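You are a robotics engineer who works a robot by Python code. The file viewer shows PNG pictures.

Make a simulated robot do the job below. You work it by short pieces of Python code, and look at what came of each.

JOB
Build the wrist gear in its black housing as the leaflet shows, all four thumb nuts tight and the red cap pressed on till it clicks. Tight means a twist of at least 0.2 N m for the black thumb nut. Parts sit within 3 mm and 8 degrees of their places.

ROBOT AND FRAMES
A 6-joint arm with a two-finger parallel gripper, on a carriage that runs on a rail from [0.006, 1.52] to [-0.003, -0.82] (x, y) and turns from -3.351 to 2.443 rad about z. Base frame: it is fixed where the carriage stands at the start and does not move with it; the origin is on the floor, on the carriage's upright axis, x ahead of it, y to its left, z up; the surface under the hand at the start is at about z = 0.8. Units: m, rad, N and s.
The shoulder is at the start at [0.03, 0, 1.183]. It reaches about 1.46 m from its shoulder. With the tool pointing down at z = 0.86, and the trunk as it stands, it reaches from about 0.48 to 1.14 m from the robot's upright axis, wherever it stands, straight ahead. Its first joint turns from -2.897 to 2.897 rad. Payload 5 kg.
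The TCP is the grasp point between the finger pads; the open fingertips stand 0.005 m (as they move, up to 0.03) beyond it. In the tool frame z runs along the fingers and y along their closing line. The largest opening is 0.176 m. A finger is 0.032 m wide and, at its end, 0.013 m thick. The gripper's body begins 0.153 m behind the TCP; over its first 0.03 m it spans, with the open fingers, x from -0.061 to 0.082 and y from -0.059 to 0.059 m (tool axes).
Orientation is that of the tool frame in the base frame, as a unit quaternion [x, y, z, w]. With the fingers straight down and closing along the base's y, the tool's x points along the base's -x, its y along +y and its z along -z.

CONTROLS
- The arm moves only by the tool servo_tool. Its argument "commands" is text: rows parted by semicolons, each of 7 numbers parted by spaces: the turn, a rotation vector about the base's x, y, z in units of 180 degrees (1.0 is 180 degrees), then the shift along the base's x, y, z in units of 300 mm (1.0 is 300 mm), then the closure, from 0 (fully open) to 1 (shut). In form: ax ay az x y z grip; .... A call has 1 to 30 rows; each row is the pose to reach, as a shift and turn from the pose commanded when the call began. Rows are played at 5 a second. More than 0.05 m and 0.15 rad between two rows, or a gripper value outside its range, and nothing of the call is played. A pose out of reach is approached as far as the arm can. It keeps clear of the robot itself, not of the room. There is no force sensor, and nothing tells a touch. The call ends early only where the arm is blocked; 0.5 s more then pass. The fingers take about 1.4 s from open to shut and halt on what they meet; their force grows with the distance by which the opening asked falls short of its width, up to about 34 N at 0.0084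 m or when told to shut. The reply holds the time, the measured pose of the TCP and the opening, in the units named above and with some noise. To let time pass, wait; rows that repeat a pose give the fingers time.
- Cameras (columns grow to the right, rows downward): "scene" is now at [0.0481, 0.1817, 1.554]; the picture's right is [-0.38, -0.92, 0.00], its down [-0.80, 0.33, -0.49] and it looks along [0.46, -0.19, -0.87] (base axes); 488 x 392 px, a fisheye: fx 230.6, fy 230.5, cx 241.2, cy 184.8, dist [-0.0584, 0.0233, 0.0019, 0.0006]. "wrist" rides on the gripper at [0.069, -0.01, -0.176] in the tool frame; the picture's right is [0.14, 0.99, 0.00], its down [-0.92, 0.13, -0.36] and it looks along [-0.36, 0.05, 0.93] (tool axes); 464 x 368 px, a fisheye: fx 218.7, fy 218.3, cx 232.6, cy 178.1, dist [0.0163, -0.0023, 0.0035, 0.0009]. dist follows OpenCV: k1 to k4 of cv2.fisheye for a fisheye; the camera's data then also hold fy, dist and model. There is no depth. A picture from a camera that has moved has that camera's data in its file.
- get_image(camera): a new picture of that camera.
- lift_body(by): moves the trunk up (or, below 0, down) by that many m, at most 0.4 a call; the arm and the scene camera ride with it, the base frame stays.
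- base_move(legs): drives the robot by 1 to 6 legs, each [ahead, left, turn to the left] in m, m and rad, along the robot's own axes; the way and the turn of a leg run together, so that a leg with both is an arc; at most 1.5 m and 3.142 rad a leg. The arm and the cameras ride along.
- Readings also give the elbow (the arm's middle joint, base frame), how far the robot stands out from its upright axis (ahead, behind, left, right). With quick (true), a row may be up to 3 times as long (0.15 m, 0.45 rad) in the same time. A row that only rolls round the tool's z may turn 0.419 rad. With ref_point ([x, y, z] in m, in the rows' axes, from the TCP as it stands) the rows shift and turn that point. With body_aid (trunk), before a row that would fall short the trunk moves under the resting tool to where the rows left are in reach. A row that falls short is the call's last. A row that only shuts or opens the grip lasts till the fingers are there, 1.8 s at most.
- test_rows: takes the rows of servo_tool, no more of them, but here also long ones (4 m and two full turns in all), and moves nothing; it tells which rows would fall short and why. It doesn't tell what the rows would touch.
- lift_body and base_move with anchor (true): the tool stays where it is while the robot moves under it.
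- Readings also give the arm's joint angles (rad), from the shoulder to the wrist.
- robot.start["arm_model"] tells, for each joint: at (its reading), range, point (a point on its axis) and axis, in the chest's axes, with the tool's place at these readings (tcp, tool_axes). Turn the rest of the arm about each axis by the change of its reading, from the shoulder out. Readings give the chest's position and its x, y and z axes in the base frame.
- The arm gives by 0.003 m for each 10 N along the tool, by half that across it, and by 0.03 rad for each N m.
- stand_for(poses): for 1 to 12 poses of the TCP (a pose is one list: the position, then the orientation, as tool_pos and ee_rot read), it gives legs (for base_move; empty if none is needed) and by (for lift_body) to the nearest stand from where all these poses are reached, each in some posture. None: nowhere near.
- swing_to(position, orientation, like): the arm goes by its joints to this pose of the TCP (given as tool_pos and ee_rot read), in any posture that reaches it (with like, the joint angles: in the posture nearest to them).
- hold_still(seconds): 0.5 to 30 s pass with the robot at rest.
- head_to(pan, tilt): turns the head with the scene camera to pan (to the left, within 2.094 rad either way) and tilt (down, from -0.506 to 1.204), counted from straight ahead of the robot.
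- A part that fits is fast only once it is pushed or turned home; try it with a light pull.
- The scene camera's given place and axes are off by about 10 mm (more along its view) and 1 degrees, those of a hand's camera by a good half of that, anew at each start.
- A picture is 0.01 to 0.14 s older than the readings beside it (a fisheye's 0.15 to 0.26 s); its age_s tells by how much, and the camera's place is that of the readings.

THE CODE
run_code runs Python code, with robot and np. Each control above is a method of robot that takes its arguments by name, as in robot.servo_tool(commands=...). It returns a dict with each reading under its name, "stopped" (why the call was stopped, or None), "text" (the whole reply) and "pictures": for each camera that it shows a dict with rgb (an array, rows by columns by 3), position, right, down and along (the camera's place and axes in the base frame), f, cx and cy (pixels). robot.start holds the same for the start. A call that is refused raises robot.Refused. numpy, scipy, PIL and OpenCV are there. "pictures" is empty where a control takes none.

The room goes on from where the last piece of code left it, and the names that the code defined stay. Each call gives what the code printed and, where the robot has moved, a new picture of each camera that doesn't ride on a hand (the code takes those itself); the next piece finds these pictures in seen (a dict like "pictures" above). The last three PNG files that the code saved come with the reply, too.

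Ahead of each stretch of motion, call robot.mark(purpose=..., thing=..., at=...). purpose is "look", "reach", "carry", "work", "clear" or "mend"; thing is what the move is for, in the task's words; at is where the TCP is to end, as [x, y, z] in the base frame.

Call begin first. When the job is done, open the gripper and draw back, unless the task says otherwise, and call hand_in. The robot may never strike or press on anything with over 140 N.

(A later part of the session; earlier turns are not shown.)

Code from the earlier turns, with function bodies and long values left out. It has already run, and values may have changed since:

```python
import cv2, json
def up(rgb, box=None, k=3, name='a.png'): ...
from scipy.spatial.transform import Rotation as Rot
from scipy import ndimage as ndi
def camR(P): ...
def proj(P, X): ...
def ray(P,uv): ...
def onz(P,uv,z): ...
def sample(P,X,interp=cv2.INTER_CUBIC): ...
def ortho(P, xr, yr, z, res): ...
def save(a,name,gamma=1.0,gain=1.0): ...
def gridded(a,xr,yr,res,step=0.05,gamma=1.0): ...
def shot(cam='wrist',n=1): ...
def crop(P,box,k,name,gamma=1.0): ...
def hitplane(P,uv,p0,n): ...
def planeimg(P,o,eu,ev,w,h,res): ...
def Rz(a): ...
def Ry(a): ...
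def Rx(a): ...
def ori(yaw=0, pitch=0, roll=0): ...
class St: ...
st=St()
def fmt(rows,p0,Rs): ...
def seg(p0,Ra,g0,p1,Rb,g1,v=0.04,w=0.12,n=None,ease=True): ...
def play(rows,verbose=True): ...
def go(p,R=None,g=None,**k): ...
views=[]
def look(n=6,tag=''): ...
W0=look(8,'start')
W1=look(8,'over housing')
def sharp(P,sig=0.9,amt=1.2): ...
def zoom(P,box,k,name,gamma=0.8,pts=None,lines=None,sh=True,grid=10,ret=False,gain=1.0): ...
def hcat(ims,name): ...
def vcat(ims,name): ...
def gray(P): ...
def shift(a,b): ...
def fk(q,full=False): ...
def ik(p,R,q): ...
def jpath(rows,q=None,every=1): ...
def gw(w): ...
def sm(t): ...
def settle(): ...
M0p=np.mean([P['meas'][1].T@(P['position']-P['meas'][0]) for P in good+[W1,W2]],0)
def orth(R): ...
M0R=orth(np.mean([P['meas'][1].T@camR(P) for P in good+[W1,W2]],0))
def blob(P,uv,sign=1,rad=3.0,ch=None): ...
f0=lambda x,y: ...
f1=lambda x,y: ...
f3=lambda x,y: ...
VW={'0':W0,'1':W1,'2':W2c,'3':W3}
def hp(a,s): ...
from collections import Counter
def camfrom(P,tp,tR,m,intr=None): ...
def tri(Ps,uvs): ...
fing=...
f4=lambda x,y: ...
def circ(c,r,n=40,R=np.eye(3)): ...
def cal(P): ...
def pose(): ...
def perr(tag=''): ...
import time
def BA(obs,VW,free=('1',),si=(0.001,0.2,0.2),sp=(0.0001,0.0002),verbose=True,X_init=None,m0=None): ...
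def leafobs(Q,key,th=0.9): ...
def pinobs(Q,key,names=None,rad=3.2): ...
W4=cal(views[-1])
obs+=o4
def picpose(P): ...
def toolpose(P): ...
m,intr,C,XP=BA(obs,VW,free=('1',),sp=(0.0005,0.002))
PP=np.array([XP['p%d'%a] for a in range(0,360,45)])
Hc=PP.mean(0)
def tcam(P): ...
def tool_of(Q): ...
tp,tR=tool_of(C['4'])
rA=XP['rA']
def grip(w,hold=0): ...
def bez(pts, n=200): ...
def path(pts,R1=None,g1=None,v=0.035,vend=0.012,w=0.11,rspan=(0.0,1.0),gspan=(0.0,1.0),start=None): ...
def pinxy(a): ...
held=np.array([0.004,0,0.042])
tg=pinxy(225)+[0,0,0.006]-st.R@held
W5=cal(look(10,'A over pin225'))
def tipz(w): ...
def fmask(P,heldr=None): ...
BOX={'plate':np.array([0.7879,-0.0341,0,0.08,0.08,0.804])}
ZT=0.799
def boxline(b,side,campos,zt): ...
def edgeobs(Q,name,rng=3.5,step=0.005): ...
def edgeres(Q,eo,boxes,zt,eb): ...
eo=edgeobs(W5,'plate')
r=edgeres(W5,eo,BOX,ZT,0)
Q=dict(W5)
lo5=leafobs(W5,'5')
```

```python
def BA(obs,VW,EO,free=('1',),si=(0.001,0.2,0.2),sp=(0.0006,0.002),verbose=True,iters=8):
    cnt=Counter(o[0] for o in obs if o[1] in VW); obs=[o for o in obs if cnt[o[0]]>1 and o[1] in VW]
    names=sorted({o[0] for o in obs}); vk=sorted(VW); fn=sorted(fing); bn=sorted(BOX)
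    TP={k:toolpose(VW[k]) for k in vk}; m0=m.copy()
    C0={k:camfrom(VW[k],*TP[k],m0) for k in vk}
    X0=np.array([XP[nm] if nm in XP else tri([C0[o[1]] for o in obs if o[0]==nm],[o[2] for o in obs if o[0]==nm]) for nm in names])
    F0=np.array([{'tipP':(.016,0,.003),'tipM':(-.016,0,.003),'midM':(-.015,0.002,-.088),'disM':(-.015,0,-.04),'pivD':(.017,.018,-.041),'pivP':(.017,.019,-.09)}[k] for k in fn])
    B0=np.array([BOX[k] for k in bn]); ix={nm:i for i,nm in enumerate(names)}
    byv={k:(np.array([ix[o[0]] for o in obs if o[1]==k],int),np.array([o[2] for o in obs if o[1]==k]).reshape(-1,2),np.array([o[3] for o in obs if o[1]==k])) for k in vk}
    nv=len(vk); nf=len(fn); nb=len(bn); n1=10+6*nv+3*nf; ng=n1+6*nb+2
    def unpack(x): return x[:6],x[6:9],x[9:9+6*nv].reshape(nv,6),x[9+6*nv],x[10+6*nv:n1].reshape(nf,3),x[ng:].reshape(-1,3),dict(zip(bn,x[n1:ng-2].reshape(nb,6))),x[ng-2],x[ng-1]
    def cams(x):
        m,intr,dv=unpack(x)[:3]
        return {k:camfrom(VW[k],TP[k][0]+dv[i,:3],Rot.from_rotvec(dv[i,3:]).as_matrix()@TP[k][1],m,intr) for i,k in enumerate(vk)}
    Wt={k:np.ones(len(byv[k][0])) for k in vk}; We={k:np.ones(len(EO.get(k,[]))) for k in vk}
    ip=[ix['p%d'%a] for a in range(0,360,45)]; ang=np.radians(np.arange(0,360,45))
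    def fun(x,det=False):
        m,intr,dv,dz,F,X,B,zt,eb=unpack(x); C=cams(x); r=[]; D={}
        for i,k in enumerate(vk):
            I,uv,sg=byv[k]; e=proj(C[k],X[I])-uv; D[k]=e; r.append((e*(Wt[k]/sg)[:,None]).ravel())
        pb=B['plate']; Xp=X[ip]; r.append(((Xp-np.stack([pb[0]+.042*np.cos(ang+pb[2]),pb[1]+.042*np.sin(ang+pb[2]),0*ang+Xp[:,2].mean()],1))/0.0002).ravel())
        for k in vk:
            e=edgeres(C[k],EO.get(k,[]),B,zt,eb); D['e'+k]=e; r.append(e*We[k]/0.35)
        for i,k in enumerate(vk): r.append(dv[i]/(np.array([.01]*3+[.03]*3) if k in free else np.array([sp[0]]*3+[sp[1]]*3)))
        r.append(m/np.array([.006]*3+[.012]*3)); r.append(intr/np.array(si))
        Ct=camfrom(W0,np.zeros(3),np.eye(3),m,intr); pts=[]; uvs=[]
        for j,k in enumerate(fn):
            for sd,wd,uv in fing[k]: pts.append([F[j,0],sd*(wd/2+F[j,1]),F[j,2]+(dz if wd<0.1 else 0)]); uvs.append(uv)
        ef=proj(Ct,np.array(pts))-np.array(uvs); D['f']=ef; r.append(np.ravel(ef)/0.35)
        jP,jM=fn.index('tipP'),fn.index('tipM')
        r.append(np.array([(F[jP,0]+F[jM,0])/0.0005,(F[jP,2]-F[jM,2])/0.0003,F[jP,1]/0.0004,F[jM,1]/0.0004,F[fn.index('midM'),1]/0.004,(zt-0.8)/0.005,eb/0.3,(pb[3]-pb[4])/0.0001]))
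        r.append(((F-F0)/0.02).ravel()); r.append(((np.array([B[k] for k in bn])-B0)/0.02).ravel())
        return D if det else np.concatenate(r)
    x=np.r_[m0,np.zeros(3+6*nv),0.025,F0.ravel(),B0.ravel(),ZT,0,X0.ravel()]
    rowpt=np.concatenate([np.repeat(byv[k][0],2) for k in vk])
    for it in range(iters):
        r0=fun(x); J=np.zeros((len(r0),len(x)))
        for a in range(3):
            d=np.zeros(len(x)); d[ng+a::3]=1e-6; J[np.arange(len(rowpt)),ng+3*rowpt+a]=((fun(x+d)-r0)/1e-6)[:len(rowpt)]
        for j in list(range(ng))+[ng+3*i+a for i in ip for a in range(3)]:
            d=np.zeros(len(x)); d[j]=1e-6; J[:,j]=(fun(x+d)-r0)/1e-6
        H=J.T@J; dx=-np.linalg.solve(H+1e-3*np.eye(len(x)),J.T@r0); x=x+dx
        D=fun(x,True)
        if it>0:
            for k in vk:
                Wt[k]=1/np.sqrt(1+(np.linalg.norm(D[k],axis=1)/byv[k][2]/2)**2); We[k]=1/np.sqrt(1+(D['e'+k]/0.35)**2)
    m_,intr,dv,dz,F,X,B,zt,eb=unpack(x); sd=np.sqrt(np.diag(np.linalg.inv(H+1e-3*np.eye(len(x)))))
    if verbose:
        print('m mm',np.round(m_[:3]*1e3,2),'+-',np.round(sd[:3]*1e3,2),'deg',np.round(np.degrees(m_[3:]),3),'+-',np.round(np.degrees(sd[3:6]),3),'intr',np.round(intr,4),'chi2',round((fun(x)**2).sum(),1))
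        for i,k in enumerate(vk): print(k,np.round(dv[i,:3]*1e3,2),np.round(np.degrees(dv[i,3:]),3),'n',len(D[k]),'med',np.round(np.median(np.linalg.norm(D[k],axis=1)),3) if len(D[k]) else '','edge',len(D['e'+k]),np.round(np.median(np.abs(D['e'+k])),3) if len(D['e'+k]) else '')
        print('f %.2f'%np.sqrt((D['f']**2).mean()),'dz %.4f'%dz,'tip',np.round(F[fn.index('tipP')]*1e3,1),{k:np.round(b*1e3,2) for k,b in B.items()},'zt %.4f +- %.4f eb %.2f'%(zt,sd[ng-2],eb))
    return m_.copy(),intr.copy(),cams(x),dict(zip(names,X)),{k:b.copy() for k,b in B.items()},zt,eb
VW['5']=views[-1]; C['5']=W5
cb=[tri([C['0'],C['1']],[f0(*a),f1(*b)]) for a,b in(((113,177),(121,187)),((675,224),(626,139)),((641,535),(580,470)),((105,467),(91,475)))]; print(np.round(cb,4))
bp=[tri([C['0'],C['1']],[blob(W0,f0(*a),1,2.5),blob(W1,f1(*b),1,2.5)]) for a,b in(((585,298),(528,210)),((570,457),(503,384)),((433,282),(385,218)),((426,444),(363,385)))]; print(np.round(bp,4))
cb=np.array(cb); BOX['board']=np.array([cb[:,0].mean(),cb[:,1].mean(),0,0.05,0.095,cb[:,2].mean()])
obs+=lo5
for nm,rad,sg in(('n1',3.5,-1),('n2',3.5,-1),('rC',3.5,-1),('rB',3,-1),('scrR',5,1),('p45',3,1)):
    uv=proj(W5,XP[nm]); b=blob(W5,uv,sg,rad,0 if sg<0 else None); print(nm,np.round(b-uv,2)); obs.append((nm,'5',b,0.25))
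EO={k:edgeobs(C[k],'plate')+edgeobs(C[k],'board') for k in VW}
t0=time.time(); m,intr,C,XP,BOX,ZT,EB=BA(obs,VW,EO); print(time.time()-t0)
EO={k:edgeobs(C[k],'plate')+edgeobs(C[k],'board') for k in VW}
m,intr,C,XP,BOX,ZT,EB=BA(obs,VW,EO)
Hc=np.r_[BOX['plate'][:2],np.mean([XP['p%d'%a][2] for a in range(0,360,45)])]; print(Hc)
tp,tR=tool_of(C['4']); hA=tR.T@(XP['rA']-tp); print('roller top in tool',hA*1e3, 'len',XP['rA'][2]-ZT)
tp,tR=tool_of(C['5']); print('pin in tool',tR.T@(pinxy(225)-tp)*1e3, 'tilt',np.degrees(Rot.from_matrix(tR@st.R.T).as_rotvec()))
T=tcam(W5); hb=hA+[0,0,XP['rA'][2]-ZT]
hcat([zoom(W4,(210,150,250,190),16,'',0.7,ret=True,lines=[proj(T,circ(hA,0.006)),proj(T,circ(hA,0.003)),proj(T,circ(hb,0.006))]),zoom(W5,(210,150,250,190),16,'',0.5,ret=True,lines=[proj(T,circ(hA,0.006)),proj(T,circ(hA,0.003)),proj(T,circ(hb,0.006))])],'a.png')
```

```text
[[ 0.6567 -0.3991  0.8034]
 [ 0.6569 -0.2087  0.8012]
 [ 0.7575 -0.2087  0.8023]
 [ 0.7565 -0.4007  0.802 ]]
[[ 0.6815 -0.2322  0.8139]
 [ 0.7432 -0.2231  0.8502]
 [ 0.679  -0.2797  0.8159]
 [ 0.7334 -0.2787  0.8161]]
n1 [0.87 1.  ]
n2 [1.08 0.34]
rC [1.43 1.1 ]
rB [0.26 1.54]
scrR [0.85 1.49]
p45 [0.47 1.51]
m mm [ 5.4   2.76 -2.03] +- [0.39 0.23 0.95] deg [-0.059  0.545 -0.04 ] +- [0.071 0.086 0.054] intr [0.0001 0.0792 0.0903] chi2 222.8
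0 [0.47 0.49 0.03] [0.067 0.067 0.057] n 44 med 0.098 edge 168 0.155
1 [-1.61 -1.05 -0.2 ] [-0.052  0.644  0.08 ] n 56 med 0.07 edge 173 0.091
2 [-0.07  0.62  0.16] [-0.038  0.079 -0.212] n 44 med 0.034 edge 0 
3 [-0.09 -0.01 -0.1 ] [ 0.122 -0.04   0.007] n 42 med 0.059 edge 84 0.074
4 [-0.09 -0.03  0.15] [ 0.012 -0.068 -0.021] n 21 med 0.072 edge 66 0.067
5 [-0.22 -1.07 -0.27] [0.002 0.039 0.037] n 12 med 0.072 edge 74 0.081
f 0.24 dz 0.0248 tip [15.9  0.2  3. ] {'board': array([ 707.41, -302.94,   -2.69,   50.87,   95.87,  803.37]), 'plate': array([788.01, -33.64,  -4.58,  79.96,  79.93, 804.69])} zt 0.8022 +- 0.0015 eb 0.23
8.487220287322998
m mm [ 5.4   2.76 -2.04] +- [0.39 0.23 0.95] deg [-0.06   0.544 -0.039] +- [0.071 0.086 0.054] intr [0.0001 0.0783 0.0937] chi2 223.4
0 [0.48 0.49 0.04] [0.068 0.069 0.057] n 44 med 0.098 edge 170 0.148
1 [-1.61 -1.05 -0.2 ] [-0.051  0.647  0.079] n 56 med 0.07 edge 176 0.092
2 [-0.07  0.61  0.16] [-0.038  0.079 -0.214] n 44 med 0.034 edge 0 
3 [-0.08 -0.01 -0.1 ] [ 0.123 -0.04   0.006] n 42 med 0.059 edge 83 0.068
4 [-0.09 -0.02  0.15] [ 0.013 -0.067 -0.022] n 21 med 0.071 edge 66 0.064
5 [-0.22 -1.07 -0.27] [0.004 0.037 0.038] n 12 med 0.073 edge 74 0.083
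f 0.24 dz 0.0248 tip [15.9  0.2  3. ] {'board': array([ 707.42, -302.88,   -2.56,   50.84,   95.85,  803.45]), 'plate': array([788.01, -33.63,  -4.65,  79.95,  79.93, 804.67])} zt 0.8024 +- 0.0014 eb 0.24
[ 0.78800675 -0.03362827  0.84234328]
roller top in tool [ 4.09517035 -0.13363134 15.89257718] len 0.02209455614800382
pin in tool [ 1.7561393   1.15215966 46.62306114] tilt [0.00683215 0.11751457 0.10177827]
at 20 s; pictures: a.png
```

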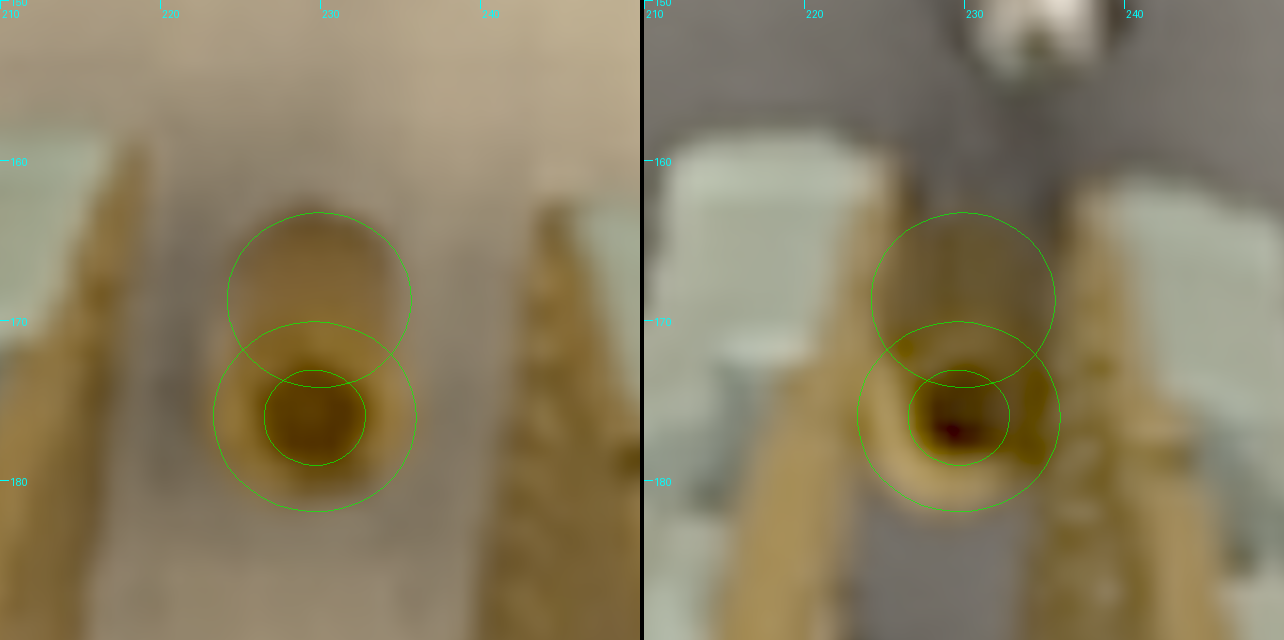

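```python
def pinxy(a):
    a=np.radians(a)+BOX['plate'][2]; return np.r_[Hc[:2]+0.042*np.array([np.cos(a),np.sin(a)]),Hc[2]]
STATIC={'n1':(3.5,-1),'n2':(3.5,-1),'n3':(3.5,-1),'rC':(3.5,-1),'rB':(3,-1),'scrR':(5,1)}
FREEPINS=list(range(0,360,45))
def statobs(Q,key):
    out=[]; fm=fmask(Q)
    for nm,(rad,sg) in STATIC.items():
        uv=proj(Q,XP[nm]); d=XP[nm]-Q['position']; dist=np.linalg.norm(d)
        if not(8<uv[0]<455 and 8<uv[1]<360) or not fm[int(uv[1]),int(uv[0])] or -d[2]/dist<0.8: continue
        try: b=blob(Q,uv,sg,max(2.5,rad*0.26/dist),0 if sg<0 else None)
        except Exception: continue
        if np.linalg.norm(b-uv)<3: out.append((nm,key,b,0.3))
    return out
def locate(P,key=None,verbose=True,sp=(0.001,0.0025),pins=True,keep=True):
    key=key or 'v%02d'%len(views)
    tp0,tR0=toolpose(P); x=np.zeros(6)
    mk=lambda x:camfrom(P,tp0+x[:3],Rot.from_rotvec(x[3:]).as_matrix()@tR0,m,intr)
    for it in range(2):
        Q=mk(x); eo=edgeobs(Q,'plate')+edgeobs(Q,'board')
        po=leafobs(Q,key)+statobs(Q,key)+(pinobs(Q,key,['p%d'%a for a in FREEPINS]) if FREEPINS and pins else [])
        X=np.array([XP[o[0]] for o in po]).reshape(-1,3); uv=np.array([o[2] for o in po]).reshape(-1,2); sg=np.array([max(o[3],0.2) for o in po])
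        we=np.ones(len(eo)); wp=np.ones(len(po))
        def f(x):
            Q=mk(x); return np.r_[edgeres(Q,eo,BOX,ZT,EB)*we/0.35,((proj(Q,X)-uv)*(wp/sg)[:,None]).ravel(),x/np.array([sp[0]]*3+[sp[1]]*3)]
        for j in range(8):
            r0=f(x); J=np.stack([(f(x+d)-r0)/1e-6 for d in np.eye(6)*1e-6],1); x=x-np.linalg.lstsq(J,r0,rcond=None)[0]
            Q=mk(x); e=edgeres(Q,eo,BOX,ZT,EB); ep=np.linalg.norm(proj(Q,X)-uv,axis=1)
            we=1/np.sqrt(1+(e/0.3)**2); wp=1/np.sqrt(1+(ep/sg/1.5)**2)
    tp,tR=tool_of(Q); sd=np.sqrt(np.diag(np.linalg.inv(J.T@J)))
    if verbose: print('loc',key,'true-cmd',np.round((tp-P['cmd'][0])*1e3,2),np.round(np.degrees(Rot.from_matrix(tR@P['cmd'][1].T).as_rotvec()),2),'true-read',np.round((tp-P['meas'][0])*1e3,2),'sd',np.round(sd[:3]*1e3,2),'edges',len(eo),np.round(np.median(np.abs(e)),2) if len(eo) else '','pts',len(po),np.round(np.median(ep),2) if len(po) else '')
    if keep: LOC[key]=(P,po,eo)
    Q['tp']=tp; Q['tR']=tR; return Q
LOC={}; Cref=C['2']
def see(tag='',n=6,heldr=None,**k):
    settle(); P=look(n,tag)
    if heldr is not None: P['heldr']=heldr
    return locate(P,**k)
Q=locate(VW['5'],keep=False)
hb=np.array([hA[0],0,hA[2]+0.024])
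d=pinxy(225)-(Q['tp']+Q['tR']@hb); print(d*1e3)
go(st.p+d+[0,0,0.0015],n=2)
Q=see('A at pin'); d=pinxy(225)-(Q['tp']+Q['tR']@hb); print(d*1e3)
```

```text
loc v08 true-cmd [-0.56 -2.05 -0.58] [0.03 0.12 0.12] true-read [-0.24 -1.63 -0.02] sd [0.13 0.14 0.24] edges 75 0.08 pts 12 0.1
[ 0.6856209   2.62519633 -6.74770863]
t 20.4 pos [0.762, -0.0593, 0.8848] err mm [ 0.3 -1.   0.5] rot err [-0.19  0.17  0.13] w 0.0115 stopped None
loc v09 true-cmd [-0.72 -0.88 -0.18] [0.02 0.08 0.13] true-read [-0.92  0.17 -0.77] sd [0.13 0.14 0.26] edges 81 0.09 pts 11 0.09
[ 0.13328127 -1.16756987 -1.89564482]
at 21 s; pictures: scene
```

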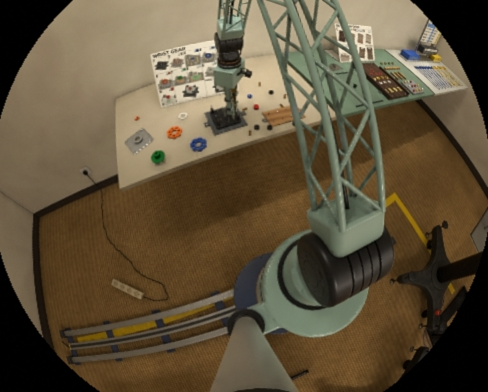

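```python
print(st.last['joint angles'])
go(st.p+[0.0001,-0.0009,-0.0005],n=1)
Q=see('A at pin'); d=pinxy(225)-(Q['tp']+Q['tR']@hb); print(d*1e3,st.last['joint angles'])
```

```text
[0.08, 0.77, 0.0, 1.911, -0.003, 0.463, -0.864]
t 21.4 pos [0.7602, -0.0603, 0.8838] err mm [-1.6 -1.1 -0. ] rot err [-0.11 -0.04  0.03] w 0.0115 stopped None
loc v10 true-cmd [-1.27 -0.81  0.24] [0.01 0.05 0.1 ] true-read [0.33 0.33 0.15] sd [0.13 0.14 0.25] edges 78 0.08 pts 11 0.07
[ 0.56473727 -0.32397504 -1.81515087] [0.082, 0.77, 0.0, 1.911, -0.002, 0.463, -0.866]
at 22 s; pictures: scene
```

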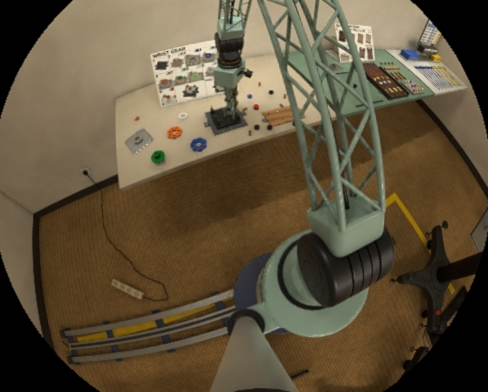

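```python
play([(st.p+np.array(o),st.R,st.g) for o in ([.0004,-.0002,-.001],[.0004,-.0002,-.003],[.0004,-.0002,-.006],[.0004,-.0002,-.009])])
Q=see('A on pin'); d=pinxy(225)-(Q['tp']+Q['tR']@hb); print(d*1e3,st.last['joint angles'])
def inhand(Qs,lines,name='a.png',box=(205,145,255,195),k=12,gamma=0.55):
    T=tcam(W0); hcat([zoom(q,box,k,'',gamma,ret=True,lines=[proj(T,l) for l in lines]) for q in Qs],name)
inhand([W5,Q],[circ(hA,0.006),circ(hb,0.006)])
```

```text
t 23.0 pos [0.7615, -0.0604, 0.8746] err mm [-0.7 -1.  -0.2] rot err [-0.09  0.21  0.18] w 0.0115 stopped None
loc v11 true-cmd [-1.01 -0.75  0.18] [0.01 0.08 0.12] true-read [-0.41  0.39 -0.11] sd [0.12 0.13 0.25] edges 74 0.09 pts 10 0.09
[-0.07191684 -0.18714649  7.2387902 ] [0.082, 0.782, 0.0, 1.911, -0.002, 0.45, -0.866]
at 24 s; pictures: scene, a.png
```

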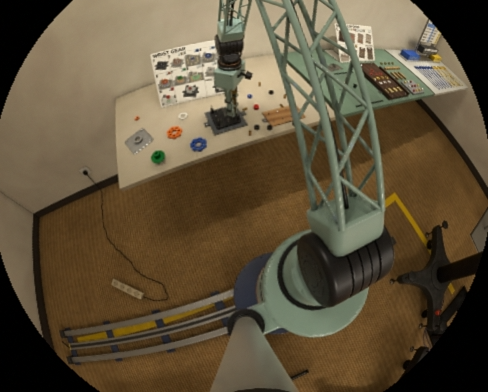

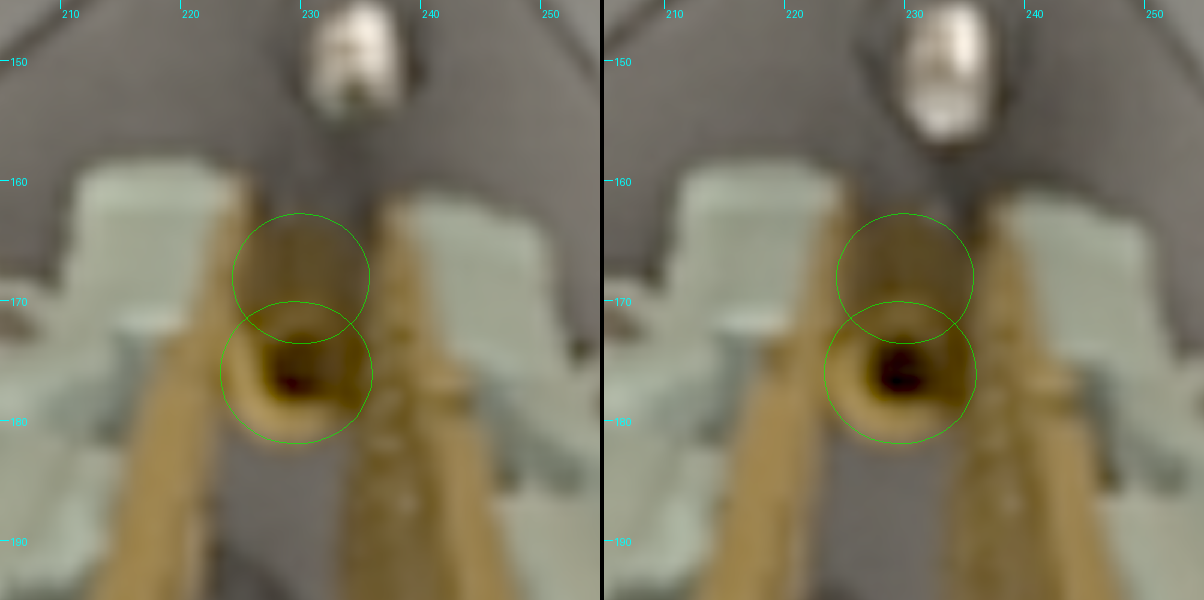

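```python
play([(st.p+np.array([0,0,-z]),st.R,st.g) for z in (.004,.009,.013,.0155)])
robot.mark(purpose='clear',thing='brass roller',at=[st.p[0],st.p[1],0.91])
grip(0.018)
FREEPINS.remove(225)
rC=XP['rC']; print(rC)
robot.mark(purpose='reach',thing='brass roller',at=[rC[0],rC[1],0.84])
play(path([[st.p[0],st.p[1],0.915],[rC[0],rC[1],0.915],[rC[0],rC[1],0.868]],ori(-45),gw(0.026),rspan=(0.2,0.9),gspan=(0.25,0.6)))
Q=see('above C',heldr=0)
zoom(Q,(0,0,464,368),3,'w3.png',grid=20,pts=[o[2] for o in LOC[list(LOC)[-1]][1]+LOC[list(LOC)[-1]][2]])
```

```text
t 24.6 pos [0.762, -0.0605, 0.8602] err mm [-0.2 -1.1  0.9] rot err [0.06 0.15 0.03] w 0.0112 stopped None
t 25.1 pos [0.7621, -0.0606, 0.8602] err mm [-0.1 -1.2  0.9] rot err [-0.04  0.11  0.03] w 0.0174 stopped None
[ 0.65208247 -0.09791486  0.82365285]
t 29.2 pos [0.6522, -0.0972, 0.8672] err mm [ 0.1  0.7 -0.8] rot err [0.13 0.32 0.08] w 0.0258 stopped None
loc v12 true-cmd [ 0.65  0.52 -1.08] [0.15 0.12 0.13] true-read [ 0.43 -0.29 -0.38] sd [0.17 0.18 0.34] edges 64 0.09 pts 13 0.11
at 30 s; pictures: scene, w3.png
```

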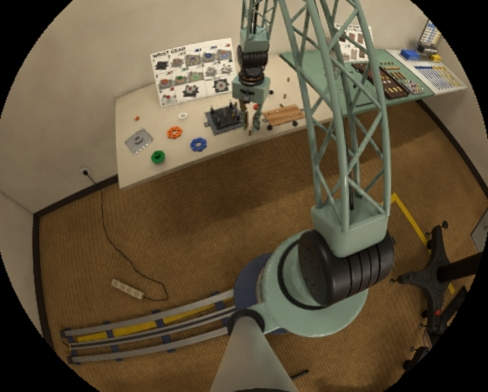

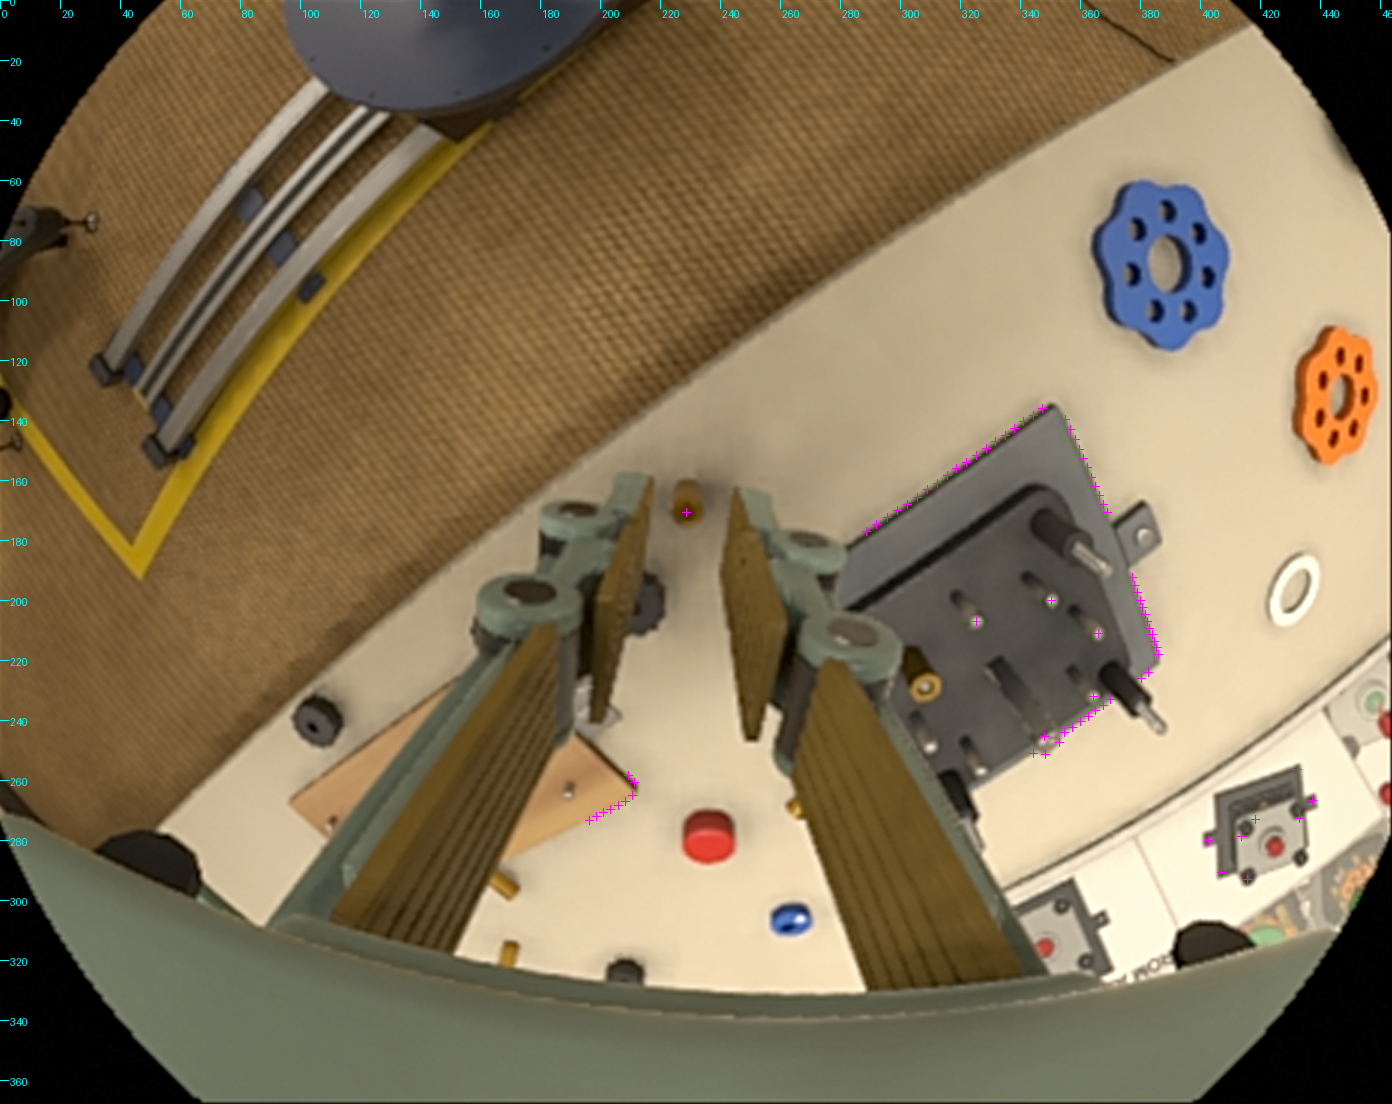

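```python
def addBA(keys,**k):
    global m,intr,C,XP,BOX,ZT,EB,Hc,obs,Cref
    for key in keys:
        P,po,eo=LOC[key]; VW[key]=P; obs=[o for o in obs if o[1]!=key]+po; EO[key]=eo
    m,intr,C,XP,BOX,ZT,EB=BA(obs,VW,EO,**k); Cref=C['2']
    Hc=np.r_[BOX['plate'][:2],np.mean([XP['p%d'%a][2] for a in range(0,360,45)])]; print('Hc',Hc)
addBA(['v12'],iters=5)
Q=locate(VW['v12'],keep=False)
def housing_lines(Q,zf=0.8175,rollers=()):
    L=[]
    for a in range(0,360,45):
        c=pinxy(a); rr=0.006 if a in rollers else 0.0025
        L+=[circ(c,rr),circ([c[0],c[1],zf],rr)]
    for a in (45,135,225,315):
        c=Hc+(pinxy(a)-Hc)*0.0665/0.042
        for z,rr in((zf,.006),(0.8455,.006),(0.866,.003)): L.append(circ([c[0],c[1],z],rr))
    for z in (zf,0.87): L.append(circ([Hc[0],Hc[1],z],0.005))
    return [proj(Q,l) for l in L]
zoom(Q,(270,130,400,290),8,'a.png',0.6,lines=housing_lines(Q,rollers=(225,)))
zoom(Q,(270,130,400,290),8,'b.png',0.6)
print(Q['tR'].T@(XP['rC']-Q['tp'])*1e3, XP['rC'])
```

```text
m mm [ 5.37  2.74 -2.04] +- [0.35 0.22 0.94] deg [-0.064  0.58  -0.049] +- [0.067 0.077 0.051] intr [0.     0.0879 0.1074] chi2 238.1
0 [0.59 0.46 0.1 ] [0.047 0.046 0.052] n 44 med 0.1 edge 170 0.148
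1 [-1.61 -1.11 -0.17] [-0.082  0.62   0.075] n 56 med 0.079 edge 176 0.089
2 [-0.07  0.52  0.14] [-0.054  0.081 -0.202] n 44 med 0.034 edge 0 
3 [-0.13 -0.06 -0.09] [ 0.127 -0.036  0.004] n 42 med 0.059 edge 83 0.072
4 [-0.16 -0.1   0.21] [ 0.028 -0.065 -0.027] n 21 med 0.069 edge 66 0.059
5 [-0.21 -1.1  -0.16] [0.007 0.036 0.031] n 12 med 0.072 edge 74 0.089
v12 [-0.02  0.28 -0.23] [0.016 0.036 0.041] n 13 med 0.057 edge 64 0.058
f 0.24 dz 0.0249 tip [16.   0.2  3.1] {'board': array([ 707.33, -303.05,   -2.55,   50.85,   95.72,  803.96]), 'plate': array([787.88, -33.8 ,  -4.76,  79.96,  79.93, 804.96])} zt 0.8021 +- 0.0011 eb 0.20
Hc [ 0.78787721 -0.03380291  0.84238806]
loc v12 true-cmd [ 0.54  0.26 -0.87] [0.11 0.1  0.13] true-read [ 0.32 -0.56 -0.17] sd [0.16 0.17 0.33] edges 64 0.05 pts 13 0.06
[ 1.36103690e-02 -6.83364292e-01  4.31559011e+01] [ 0.65205263 -0.09805259  0.82397921]
at 30 s; pictures: a.png, b.png
```

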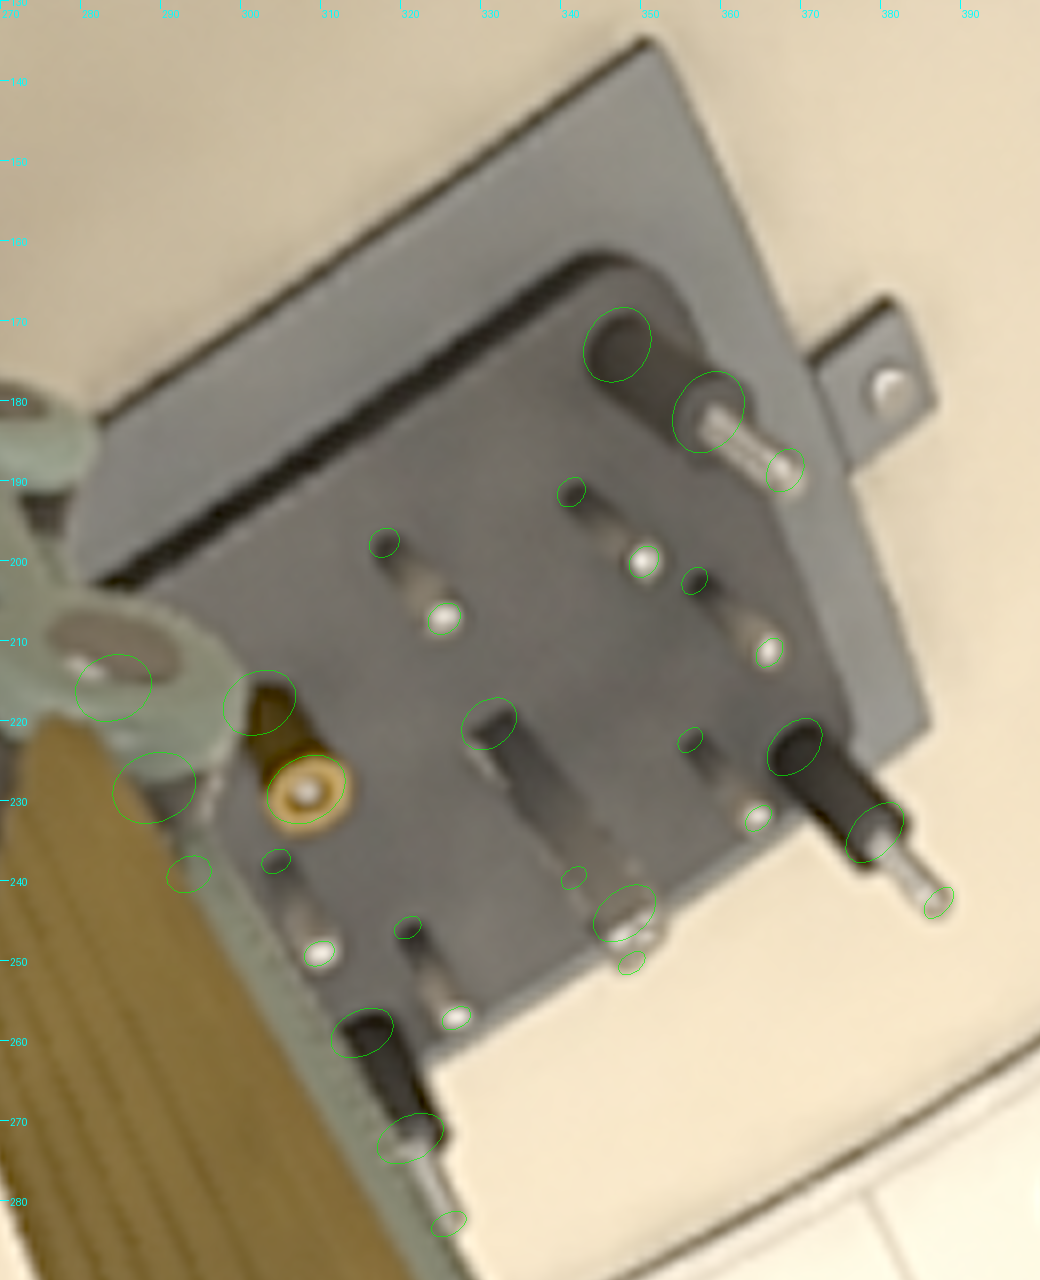

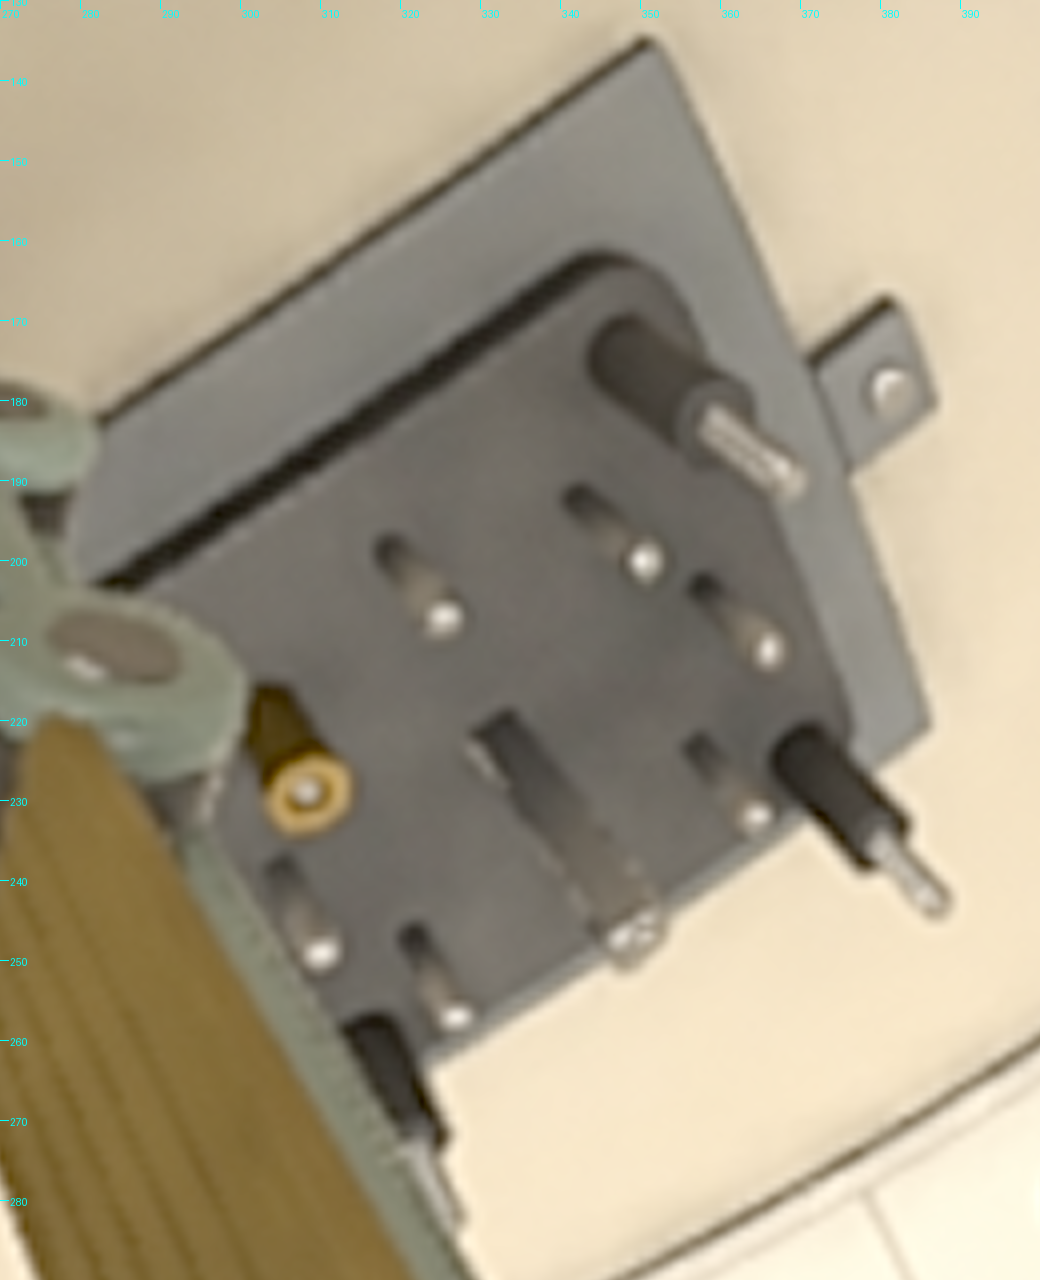

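```python
ZTAB=0.800; RL=0.024; ZF=0.819
def roller_in_tool(Q,guess,ztop):
    uv=proj(Q,np.r_[guess[:2],ztop]); g=cv2.GaussianBlur(np.asarray(Q['rgb'],np.float32)[...,0],(0,0),1.5)
    x0,y0=int(round(uv[0])),int(round(uv[1])); sub=g[y0-4:y0+5,x0-4:x0+5]; iy,ix=np.unravel_index(np.argmin(sub),sub.shape)
    b=blob(Q,(x0-4+ix,y0-4+iy),-1,4.5*0.2/np.linalg.norm(Q['position']-np.r_[guess[:2],ztop]),0)
    X=onz(Q,b,ztop); return X,Q['tR'].T@(X-Q['tp'])
def take_roller(guess,ztop,nm=None):
    global hA,hb,Qg
    Qg=see('around roller',heldr=0.0); X,h=roller_in_tool(Qg,guess,ztop); print('roller',np.round(X*1e3,1),'in tool',np.round(h*1e3,2))
    if nm in STATIC: STATIC.pop(nm)
    if abs(h[1])>0.0025 or abs(h[0])>0.008: 
        print('OFF CENTRE'); inhand([Qg],[circ(h,0.006)]); return False
    if abs(h[1])>0.0008:
        dd=st.R@np.array([0,h[1],0]); play([(st.p+dd,st.R,gw(0.016)),(st.p+dd,st.R,gw(0.007)),(st.p+dd,st.R,gw(0.007))])
    else: grip(0.007,1)
    hA=np.array([h[0],0,h[2]]); hb=hA+Qg['tR'].T@np.array([0,0,-RL]); hb[1]=0
    return True
BIAS=np.array([-0.0005,-0.0007,-0.0002])
def carry_roller(a,zc=0.925):
    global Q
    tg=pinxy(a)+[0,0,0.003]-st.R@hb-BIAS
    robot.mark(purpose='carry',thing='brass roller',at=list(tg-[0,0,0.026]))
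    play(path([[st.p[0],st.p[1],zc],[tg[0],tg[1],zc],tg]))
    FREEPINS.remove(a)
    Q=see('over pin'); d=pinxy(a)-(Q['tp']+Q['tR']@hb); print('to pin',np.round(d*1e3,2))
    inhand([Qg,Q],[circ(hA,0.006),circ(hb,0.006)]); return d
rC=XP['rC']; tg=np.r_[rC[:2],0.8405]-st.R@np.array([0.002,0,0])-np.array([.0005,.0003,-.0005])
play(path([tg],v=0.02))
if take_roller(rC,0.824,'rC'): d=carry_roller(135)
```

```text
t 30.5 pos [0.651, -0.0997, 0.8409] err mm [-2.   0.1 -0.1] rot err [0.13 0.32 0.08] w 0.0258 stopped None
loc v13 true-cmd [-0.37  0.65  0.19] [0.16 0.15 0.15] true-read [1.5  0.59 0.49] sd [0.16 0.18 0.26] edges 65 0.06 pts 7 0.09
roller [651.3 -96.4 824. ] in tool [ 2.76  1.02 17.2 ]
t 32.3 pos [0.6533, -0.0985, 0.8419] err mm [-0.4  0.5  0.9] rot err [0.04 0.11 0.23] w 0.0116 stopped None
t 34.6 pos [0.7602, -0.0052, 0.887] err mm [-0.5 -0.1  0.2] rot err [-0.06  0.15  0.23] w 0.0116 stopped None
loc v14 true-cmd [-0.44 -0.33 -0.68] [0.19 0.09 0.2 ] true-read [ 0.26 -0.18 -0.5 ] sd [0.14 0.12 0.26] edges 109 0.07 pts 11 0.15
to pin [ 0.02 -0.5  -2.53]
at 35 s; pictures: scene, a.png
```

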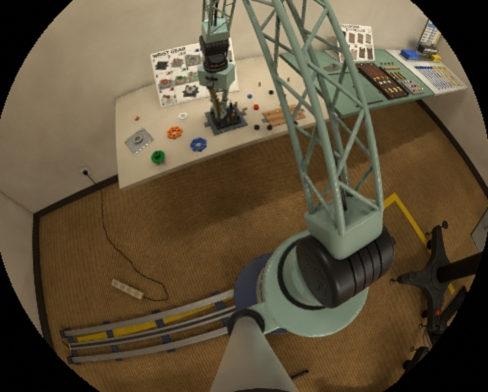

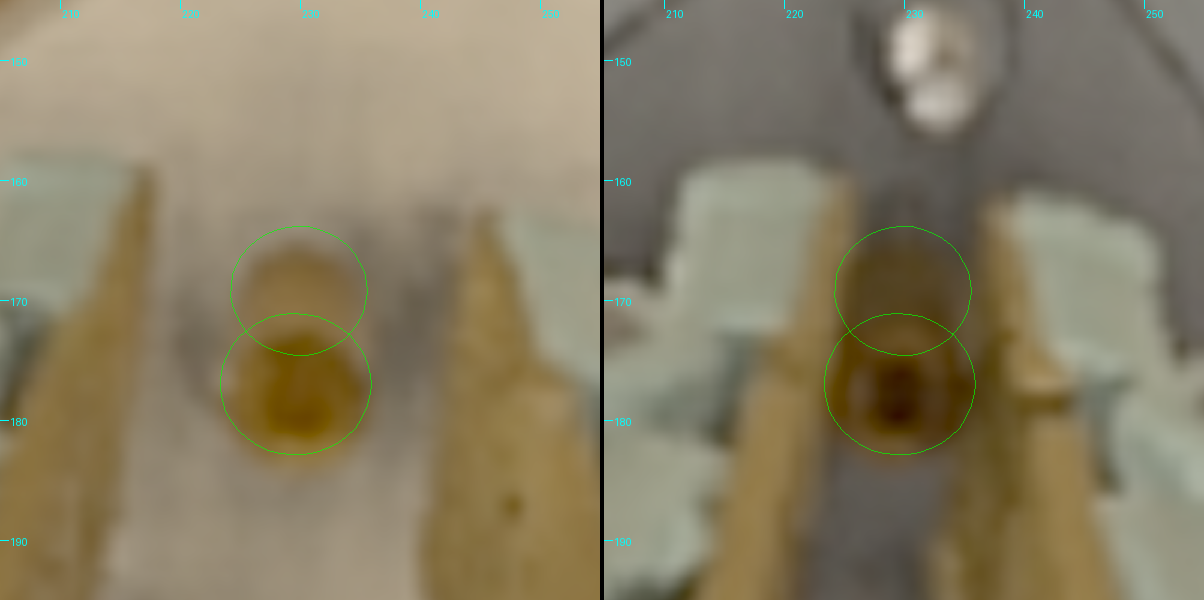

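```python
def chroma(P,kind='brass'):
    a=np.asarray(P['rgb'],np.float32)
    if kind=='brass': return (a[...,0]-a[...,2])/(a[...,0]+a[...,2]+20)
    if kind=='blue': return (a[...,2]-a[...,0])/(a[...,0]+a[...,2]+20)
    if kind=='orange': return (a[...,0]-0.5*(a[...,1]+a[...,2]))/(a.sum(-1)*0.66+20)
    if kind=='green': return (a[...,1]-0.5*(a[...,0]+a[...,2]))/(a.sum(-1)*0.66+20)
    if kind=='dark': return -gray(P)/255
    if kind=='light': return gray(P)/255
def edge_along(g,uv,nn,rng=2.5,wid=1.0):
    # offset (px) along nn at which g falls from inside to outside
    s=np.arange(-rng-2.5,rng+2.51,0.25); d=np.array([-nn[1],nn[0]])
    pts=uv+s[None,:,None]*nn+np.linspace(-wid,wid,3)[:,None,None]*d
    pr=cv2.remap(g,pts[...,0].astype(np.float32),pts[...,1].astype(np.float32),cv2.INTER_CUBIC).mean(0)
    gr=-np.gradient(ndi.gaussian_filter1d(pr,1.5)); i=10+np.argmax(gr[10:-10]); ww=np.clip(gr[i-8:i+9]-0.35*gr[i],0,None)
    return (ww*s[i-8:i+9]).sum()/max(ww.sum(),1e-9), pr[i-8]-pr[i+8]
def roller_sil(P,h,sides=False,verbose=True):
    T=tcam(W0); g=chroma(P); h=h.copy()
    for it in range(3):
        o=[]
        for X,e in((h+[0.006,0,RL],np.array([1,0,0])),(h+[-0.006,0,0],np.array([-1,0,0])))+(((h+[0,0.006,0.008],np.array([0,1,0])),(h+[0,-0.006,0.008],np.array([0,-1,0]))) if sides else ()):
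            uv=proj(T,X); nn=proj(T,X+e*0.001)-uv; sc=np.linalg.norm(nn); o.append(edge_along(g,uv,nn/sc)[0]/sc)
        h[0]+=(o[0]-o[1])/2e3
        if sides: h[1]+=(o[2]-o[3])/2e3
    if verbose: print('sil',np.round(h*1e3,2),'excess',np.round(o,2))
    return h
roller_sil(W4,np.array([.004,0,.0163]),True); roller_sil(W5,np.array([.004,0,.0163])); roller_sil(LOC['v11'][0],np.array([.004,0,.0163]))
roller_sil(Qg,hA,True); hA=roller_sil(Q,hA)
```

```text
sil [ 4.43 -0.58 16.3 ] excess [-1.17 -1.16 -1.35 -1.34]
sil [ 3.64  0.   16.3 ] excess [-0.26 -0.34]
sil [ 3.95  0.   16.3 ] excess [0.04 0.05]
sil [ 1.83  0.47 17.2 ] excess [-1.47 -1.57 -1.31 -1.3 ]
sil [ 1.68  0.   17.2 ] excess [-0.54 -0.43]
at 35 s; pictures: none, as the robot has not moved
```

```python
def rel(offs,g=None): return play([(st.p+np.array(o,float),st.R,st.g if g is None else g) for o in offs])
def insert_roller(a,Q):
    global hA,hb
    hb=hA+Qg['tR'].T@np.array([0,0,-RL]); hb[1]=0
    d=pinxy(a)-(Q['tp']+Q['tR']@hb); print('to pin',np.round(d*1e3,2))
    for it in range(2):
        if np.hypot(*d[:2])<0.0009: break
        rel([[d[0],d[1],d[2]+0.002]]); Q=see('over pin'); d=pinxy(a)-(Q['tp']+Q['tR']@hb); print('to pin',np.round(d*1e3,2))
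    e0=Q['tp']-st.p
    rel([[d[0],d[1],d[2]+0.0012],[d[0],d[1],d[2]-0.0005],[d[0],d[1],d[2]-0.003],[d[0],d[1],d[2]-0.006]])
    Q2=see('on pin',n=4); d=pinxy(a)-(Q2['tp']+Q2['tR']@hb); h2=roller_sil(Q2,hA); give=(Q2['tp']-st.p-e0)[2]
    print('engaged',np.round(d*1e3,2),'give %.2f'%(give*1e3))
    if give>0.0012 or abs(h2[0]-hA[0])>0.0009:
        print('CHECK'); inhand([Q,Q2],[circ(hA,0.006),circ(hb,0.006)]); return False
    z=0.0228-d[2]
    rel([[0,0,-z*f] for f in (.25,.58,.85,1)])
    robot.mark(purpose='clear',thing='brass roller',at=[st.p[0],st.p[1],0.915]); grip(0.018)
    return True
def take_roller(guess,ztop,nm=None):
    global hA,hb,Qg
    Qg=see('around roller',heldr=0.0); h=Qg['tR'].T@(np.r_[guess[:2],ztop]-Qg['tp'])
    h=roller_sil(Qg,h,True); h=roller_sil(Qg,h,True)
    if nm in STATIC: STATIC.pop(nm)
    if abs(h[1])>0.0025 or abs(h[0])>0.008: 
        print('OFF CENTRE'); inhand([Qg],[circ(h,0.006)]); return False
    if abs(h[1])>0.0013:
        dd=st.R@np.array([0,h[1],0]); play([(st.p+dd,st.R,gw(0.016)),(st.p+dd,st.R,gw(0.007)),(st.p+dd,st.R,gw(0.007))])
    else: grip(0.007,1)
    hA=np.array([h[0],0,h[2]]); hb=hA+Qg['tR'].T@np.array([0,0,-RL]); hb[1]=0
    return True
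def reach_roller(xy,ztop,yaw,xoff=0.0,zc=0.915,**k):
    R=ori(yaw); tg=np.r_[xy[:2],ztop+0.0165]-R@np.array([xoff,0,0])
    robot.mark(purpose='reach',thing='brass roller',at=list(tg))
    play(path([[st.p[0],st.p[1],zc],[tg[0],tg[1],zc],tg],R,gw(0.026),rspan=(0.18,0.8),gspan=(0.2,0.6),**k))
hA[0]=0.00175
if insert_roller(135,Q):
    rB=XP['rB'].copy(); print(rB)
    reach_roller(rB,0.830,-45,xoff=0.0)
    if take_roller(rB,0.830,'rB'):
        d=carry_roller(315); roller_sil(Q,hA)
```

```text
to pin [-0.7   0.21 -2.52]
t 36.1 pos [0.759, -0.0044, 0.8786] err mm [-1.   0.5  0.3] rot err [0.04 0.11 0.23] w 0.0116 stopped None
loc v15 true-cmd [-0.87 -0.17  0.22] [0.19 0.08 0.19] true-read [ 0.14 -0.71 -0.51] sd [0.13 0.11 0.28] edges 108 0.06 pts 10 0.13
sil [ 1.82  0.   17.2 ] excess [-0.38 -0.37]
engaged [ 0.42 -0.16  5.09] give 0.91
t 37.8 pos [0.7595, -0.0056, 0.861] err mm [-0.5 -0.7  0.4] rot err [0.04 0.11 0.23] w 0.0116 stopped None
t 38.4 pos [0.7595, -0.0057, 0.8612] err mm [-0.5 -0.8  0.6] rot err [0.04 0.11 0.23] w 0.0179 stopped None
[ 0.84656367 -0.11197661  0.83133083]
t 40.7 pos [0.8469, -0.113, 0.8457] err mm [ 0.3 -1.  -0.8] rot err [ 0.21 -0.09  0.23] w 0.0261 stopped None
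loc v16 true-cmd [-0.13 -0.62 -1.37] [ 0.21 -0.19  0.27] true-read [-0.37  0.3  -0.67] sd [0.07 0.05 0.07] edges 132 0.09 pts 20 0.17
sil [ 0.14  0.93 15.13] excess [-0.94 -0.94 -0.2  -0.21]
sil [ 0.14  0.93 15.13] excess [-0.94 -0.94 -0.21 -0.2 ]
t 42.1 pos [0.8469, -0.1128, 0.8457] err mm [ 0.3 -0.8 -0.8] rot err [ 0.06 -0.15  0.23] w 0.0117 stopped None
t 43.8 pos [0.8166, -0.0641, 0.885] err mm [-1.4 -1.1  0.3] rot err [-0.03 -0.36  0.18] w 0.0112 stopped None
loc v17 true-cmd [-1.28 -0.44 -0.54] [ 0.2  -0.13  0.25] true-read [-0.14  0.92 -0.32] sd [0.1  0.08 0.1 ] edges 146 0.09 pts 20 0.13
to pin [ 0.69 -0.4  -2.66]
sil [-0.82  0.   15.13] excess [0.34 0.35]
at 44 s; pictures: scene, a.png
```

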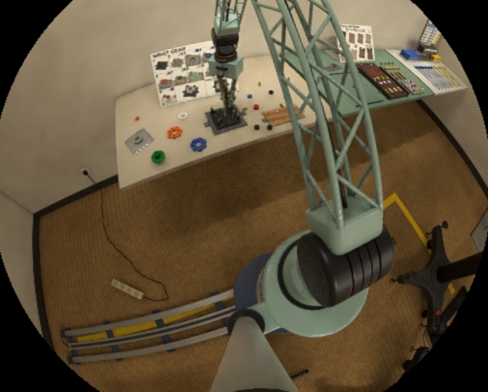

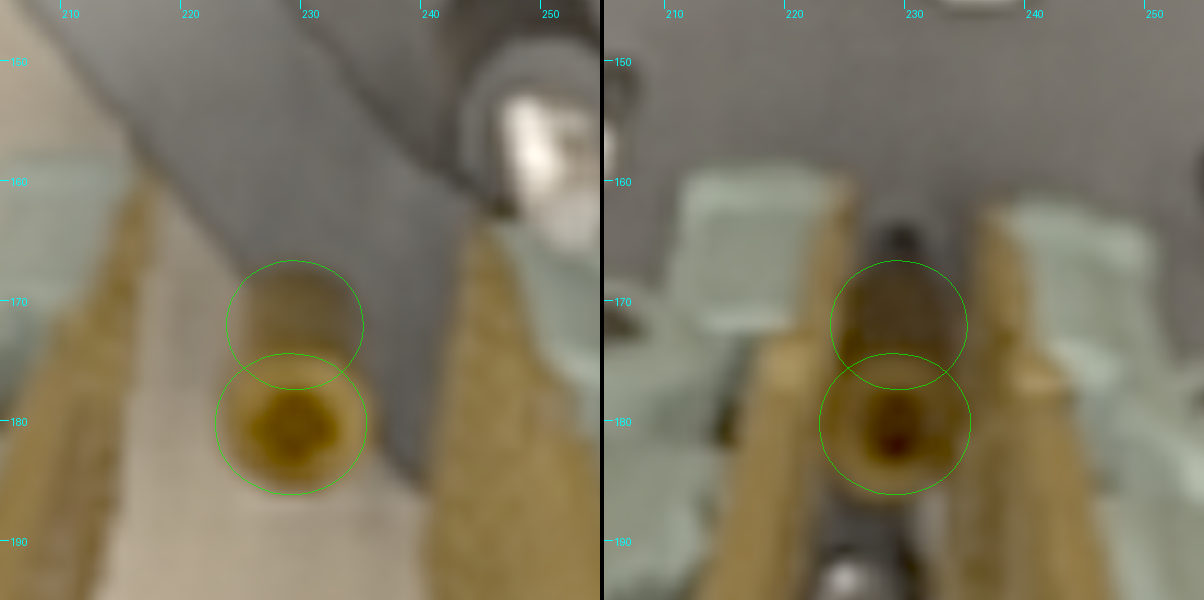

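```python
hA=np.array([-0.0001,0,0.0143])
ok=insert_roller(315,Q)
C1=C['1']; C0=C['0']; C5=C['5']; C3=C['3']
def dk(Q,uv,rad=2.5): return blob(Q,uv,-1,rad,0)
rD=[onz(C0,dk(C0,f0(360,1058)),0.824),onz(C5,dk(C5,(27.5,129.5)),0.824),onz(C3,dk(C3,(57,9.5)),0.824),onz(C['2'],dk(C['2'],(43.5,28.5)),0.824)]
rE=[onz(C1,dk(C1,f1(98,685)),0.824),onz(C5,dk(C5,(53,22)),0.824)]
rF=[onz(C1,np.array([36.2,176.6]),0.824)]
print(np.round(rD,4),np.round(rE,4),np.round(rF,4))
```

```text
to pin [ 0.52 -0.23 -3.5 ]
t 45.3 pos [0.8175, -0.0639, 0.8757] err mm [-1.  -0.6  0.5] rot err [ 0.12 -0.3   0.18] w 0.0112 stopped None
loc v18 true-cmd [-0.37 -0.72  0.56] [ 0.21 -0.12  0.26] true-read [ 0.68 -0.09  0.09] sd [0.1  0.07 0.1 ] edges 145 0.08 pts 19 0.17
sil [-0.73  0.   14.3 ] excess [0.58 0.56]
engaged [-0.9   0.28  4.9 ] give 1.10
t 46.9 pos [0.8178, -0.0636, 0.8579] err mm [-0.7 -0.3  0.6] rot err [ 0.12 -0.3   0.18] w 0.0112 stopped None
t 47.5 pos [0.8178, -0.0636, 0.8581] err mm [-0.7 -0.3  0.8] rot err [ 0.12 -0.3   0.18] w 0.0175 stopped None
[[ 0.9664 -0.2979  0.824 ]
 [ 0.9685 -0.2983  0.824 ]
 [ 0.9693 -0.2976  0.824 ]
 [ 0.9696 -0.2974  0.824 ]] [[ 0.8253 -0.3741  0.824 ]
 [ 0.8251 -0.3746  0.824 ]] [[ 0.9572 -0.4743  0.824 ]]
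at 48 s; pictures: scene
```

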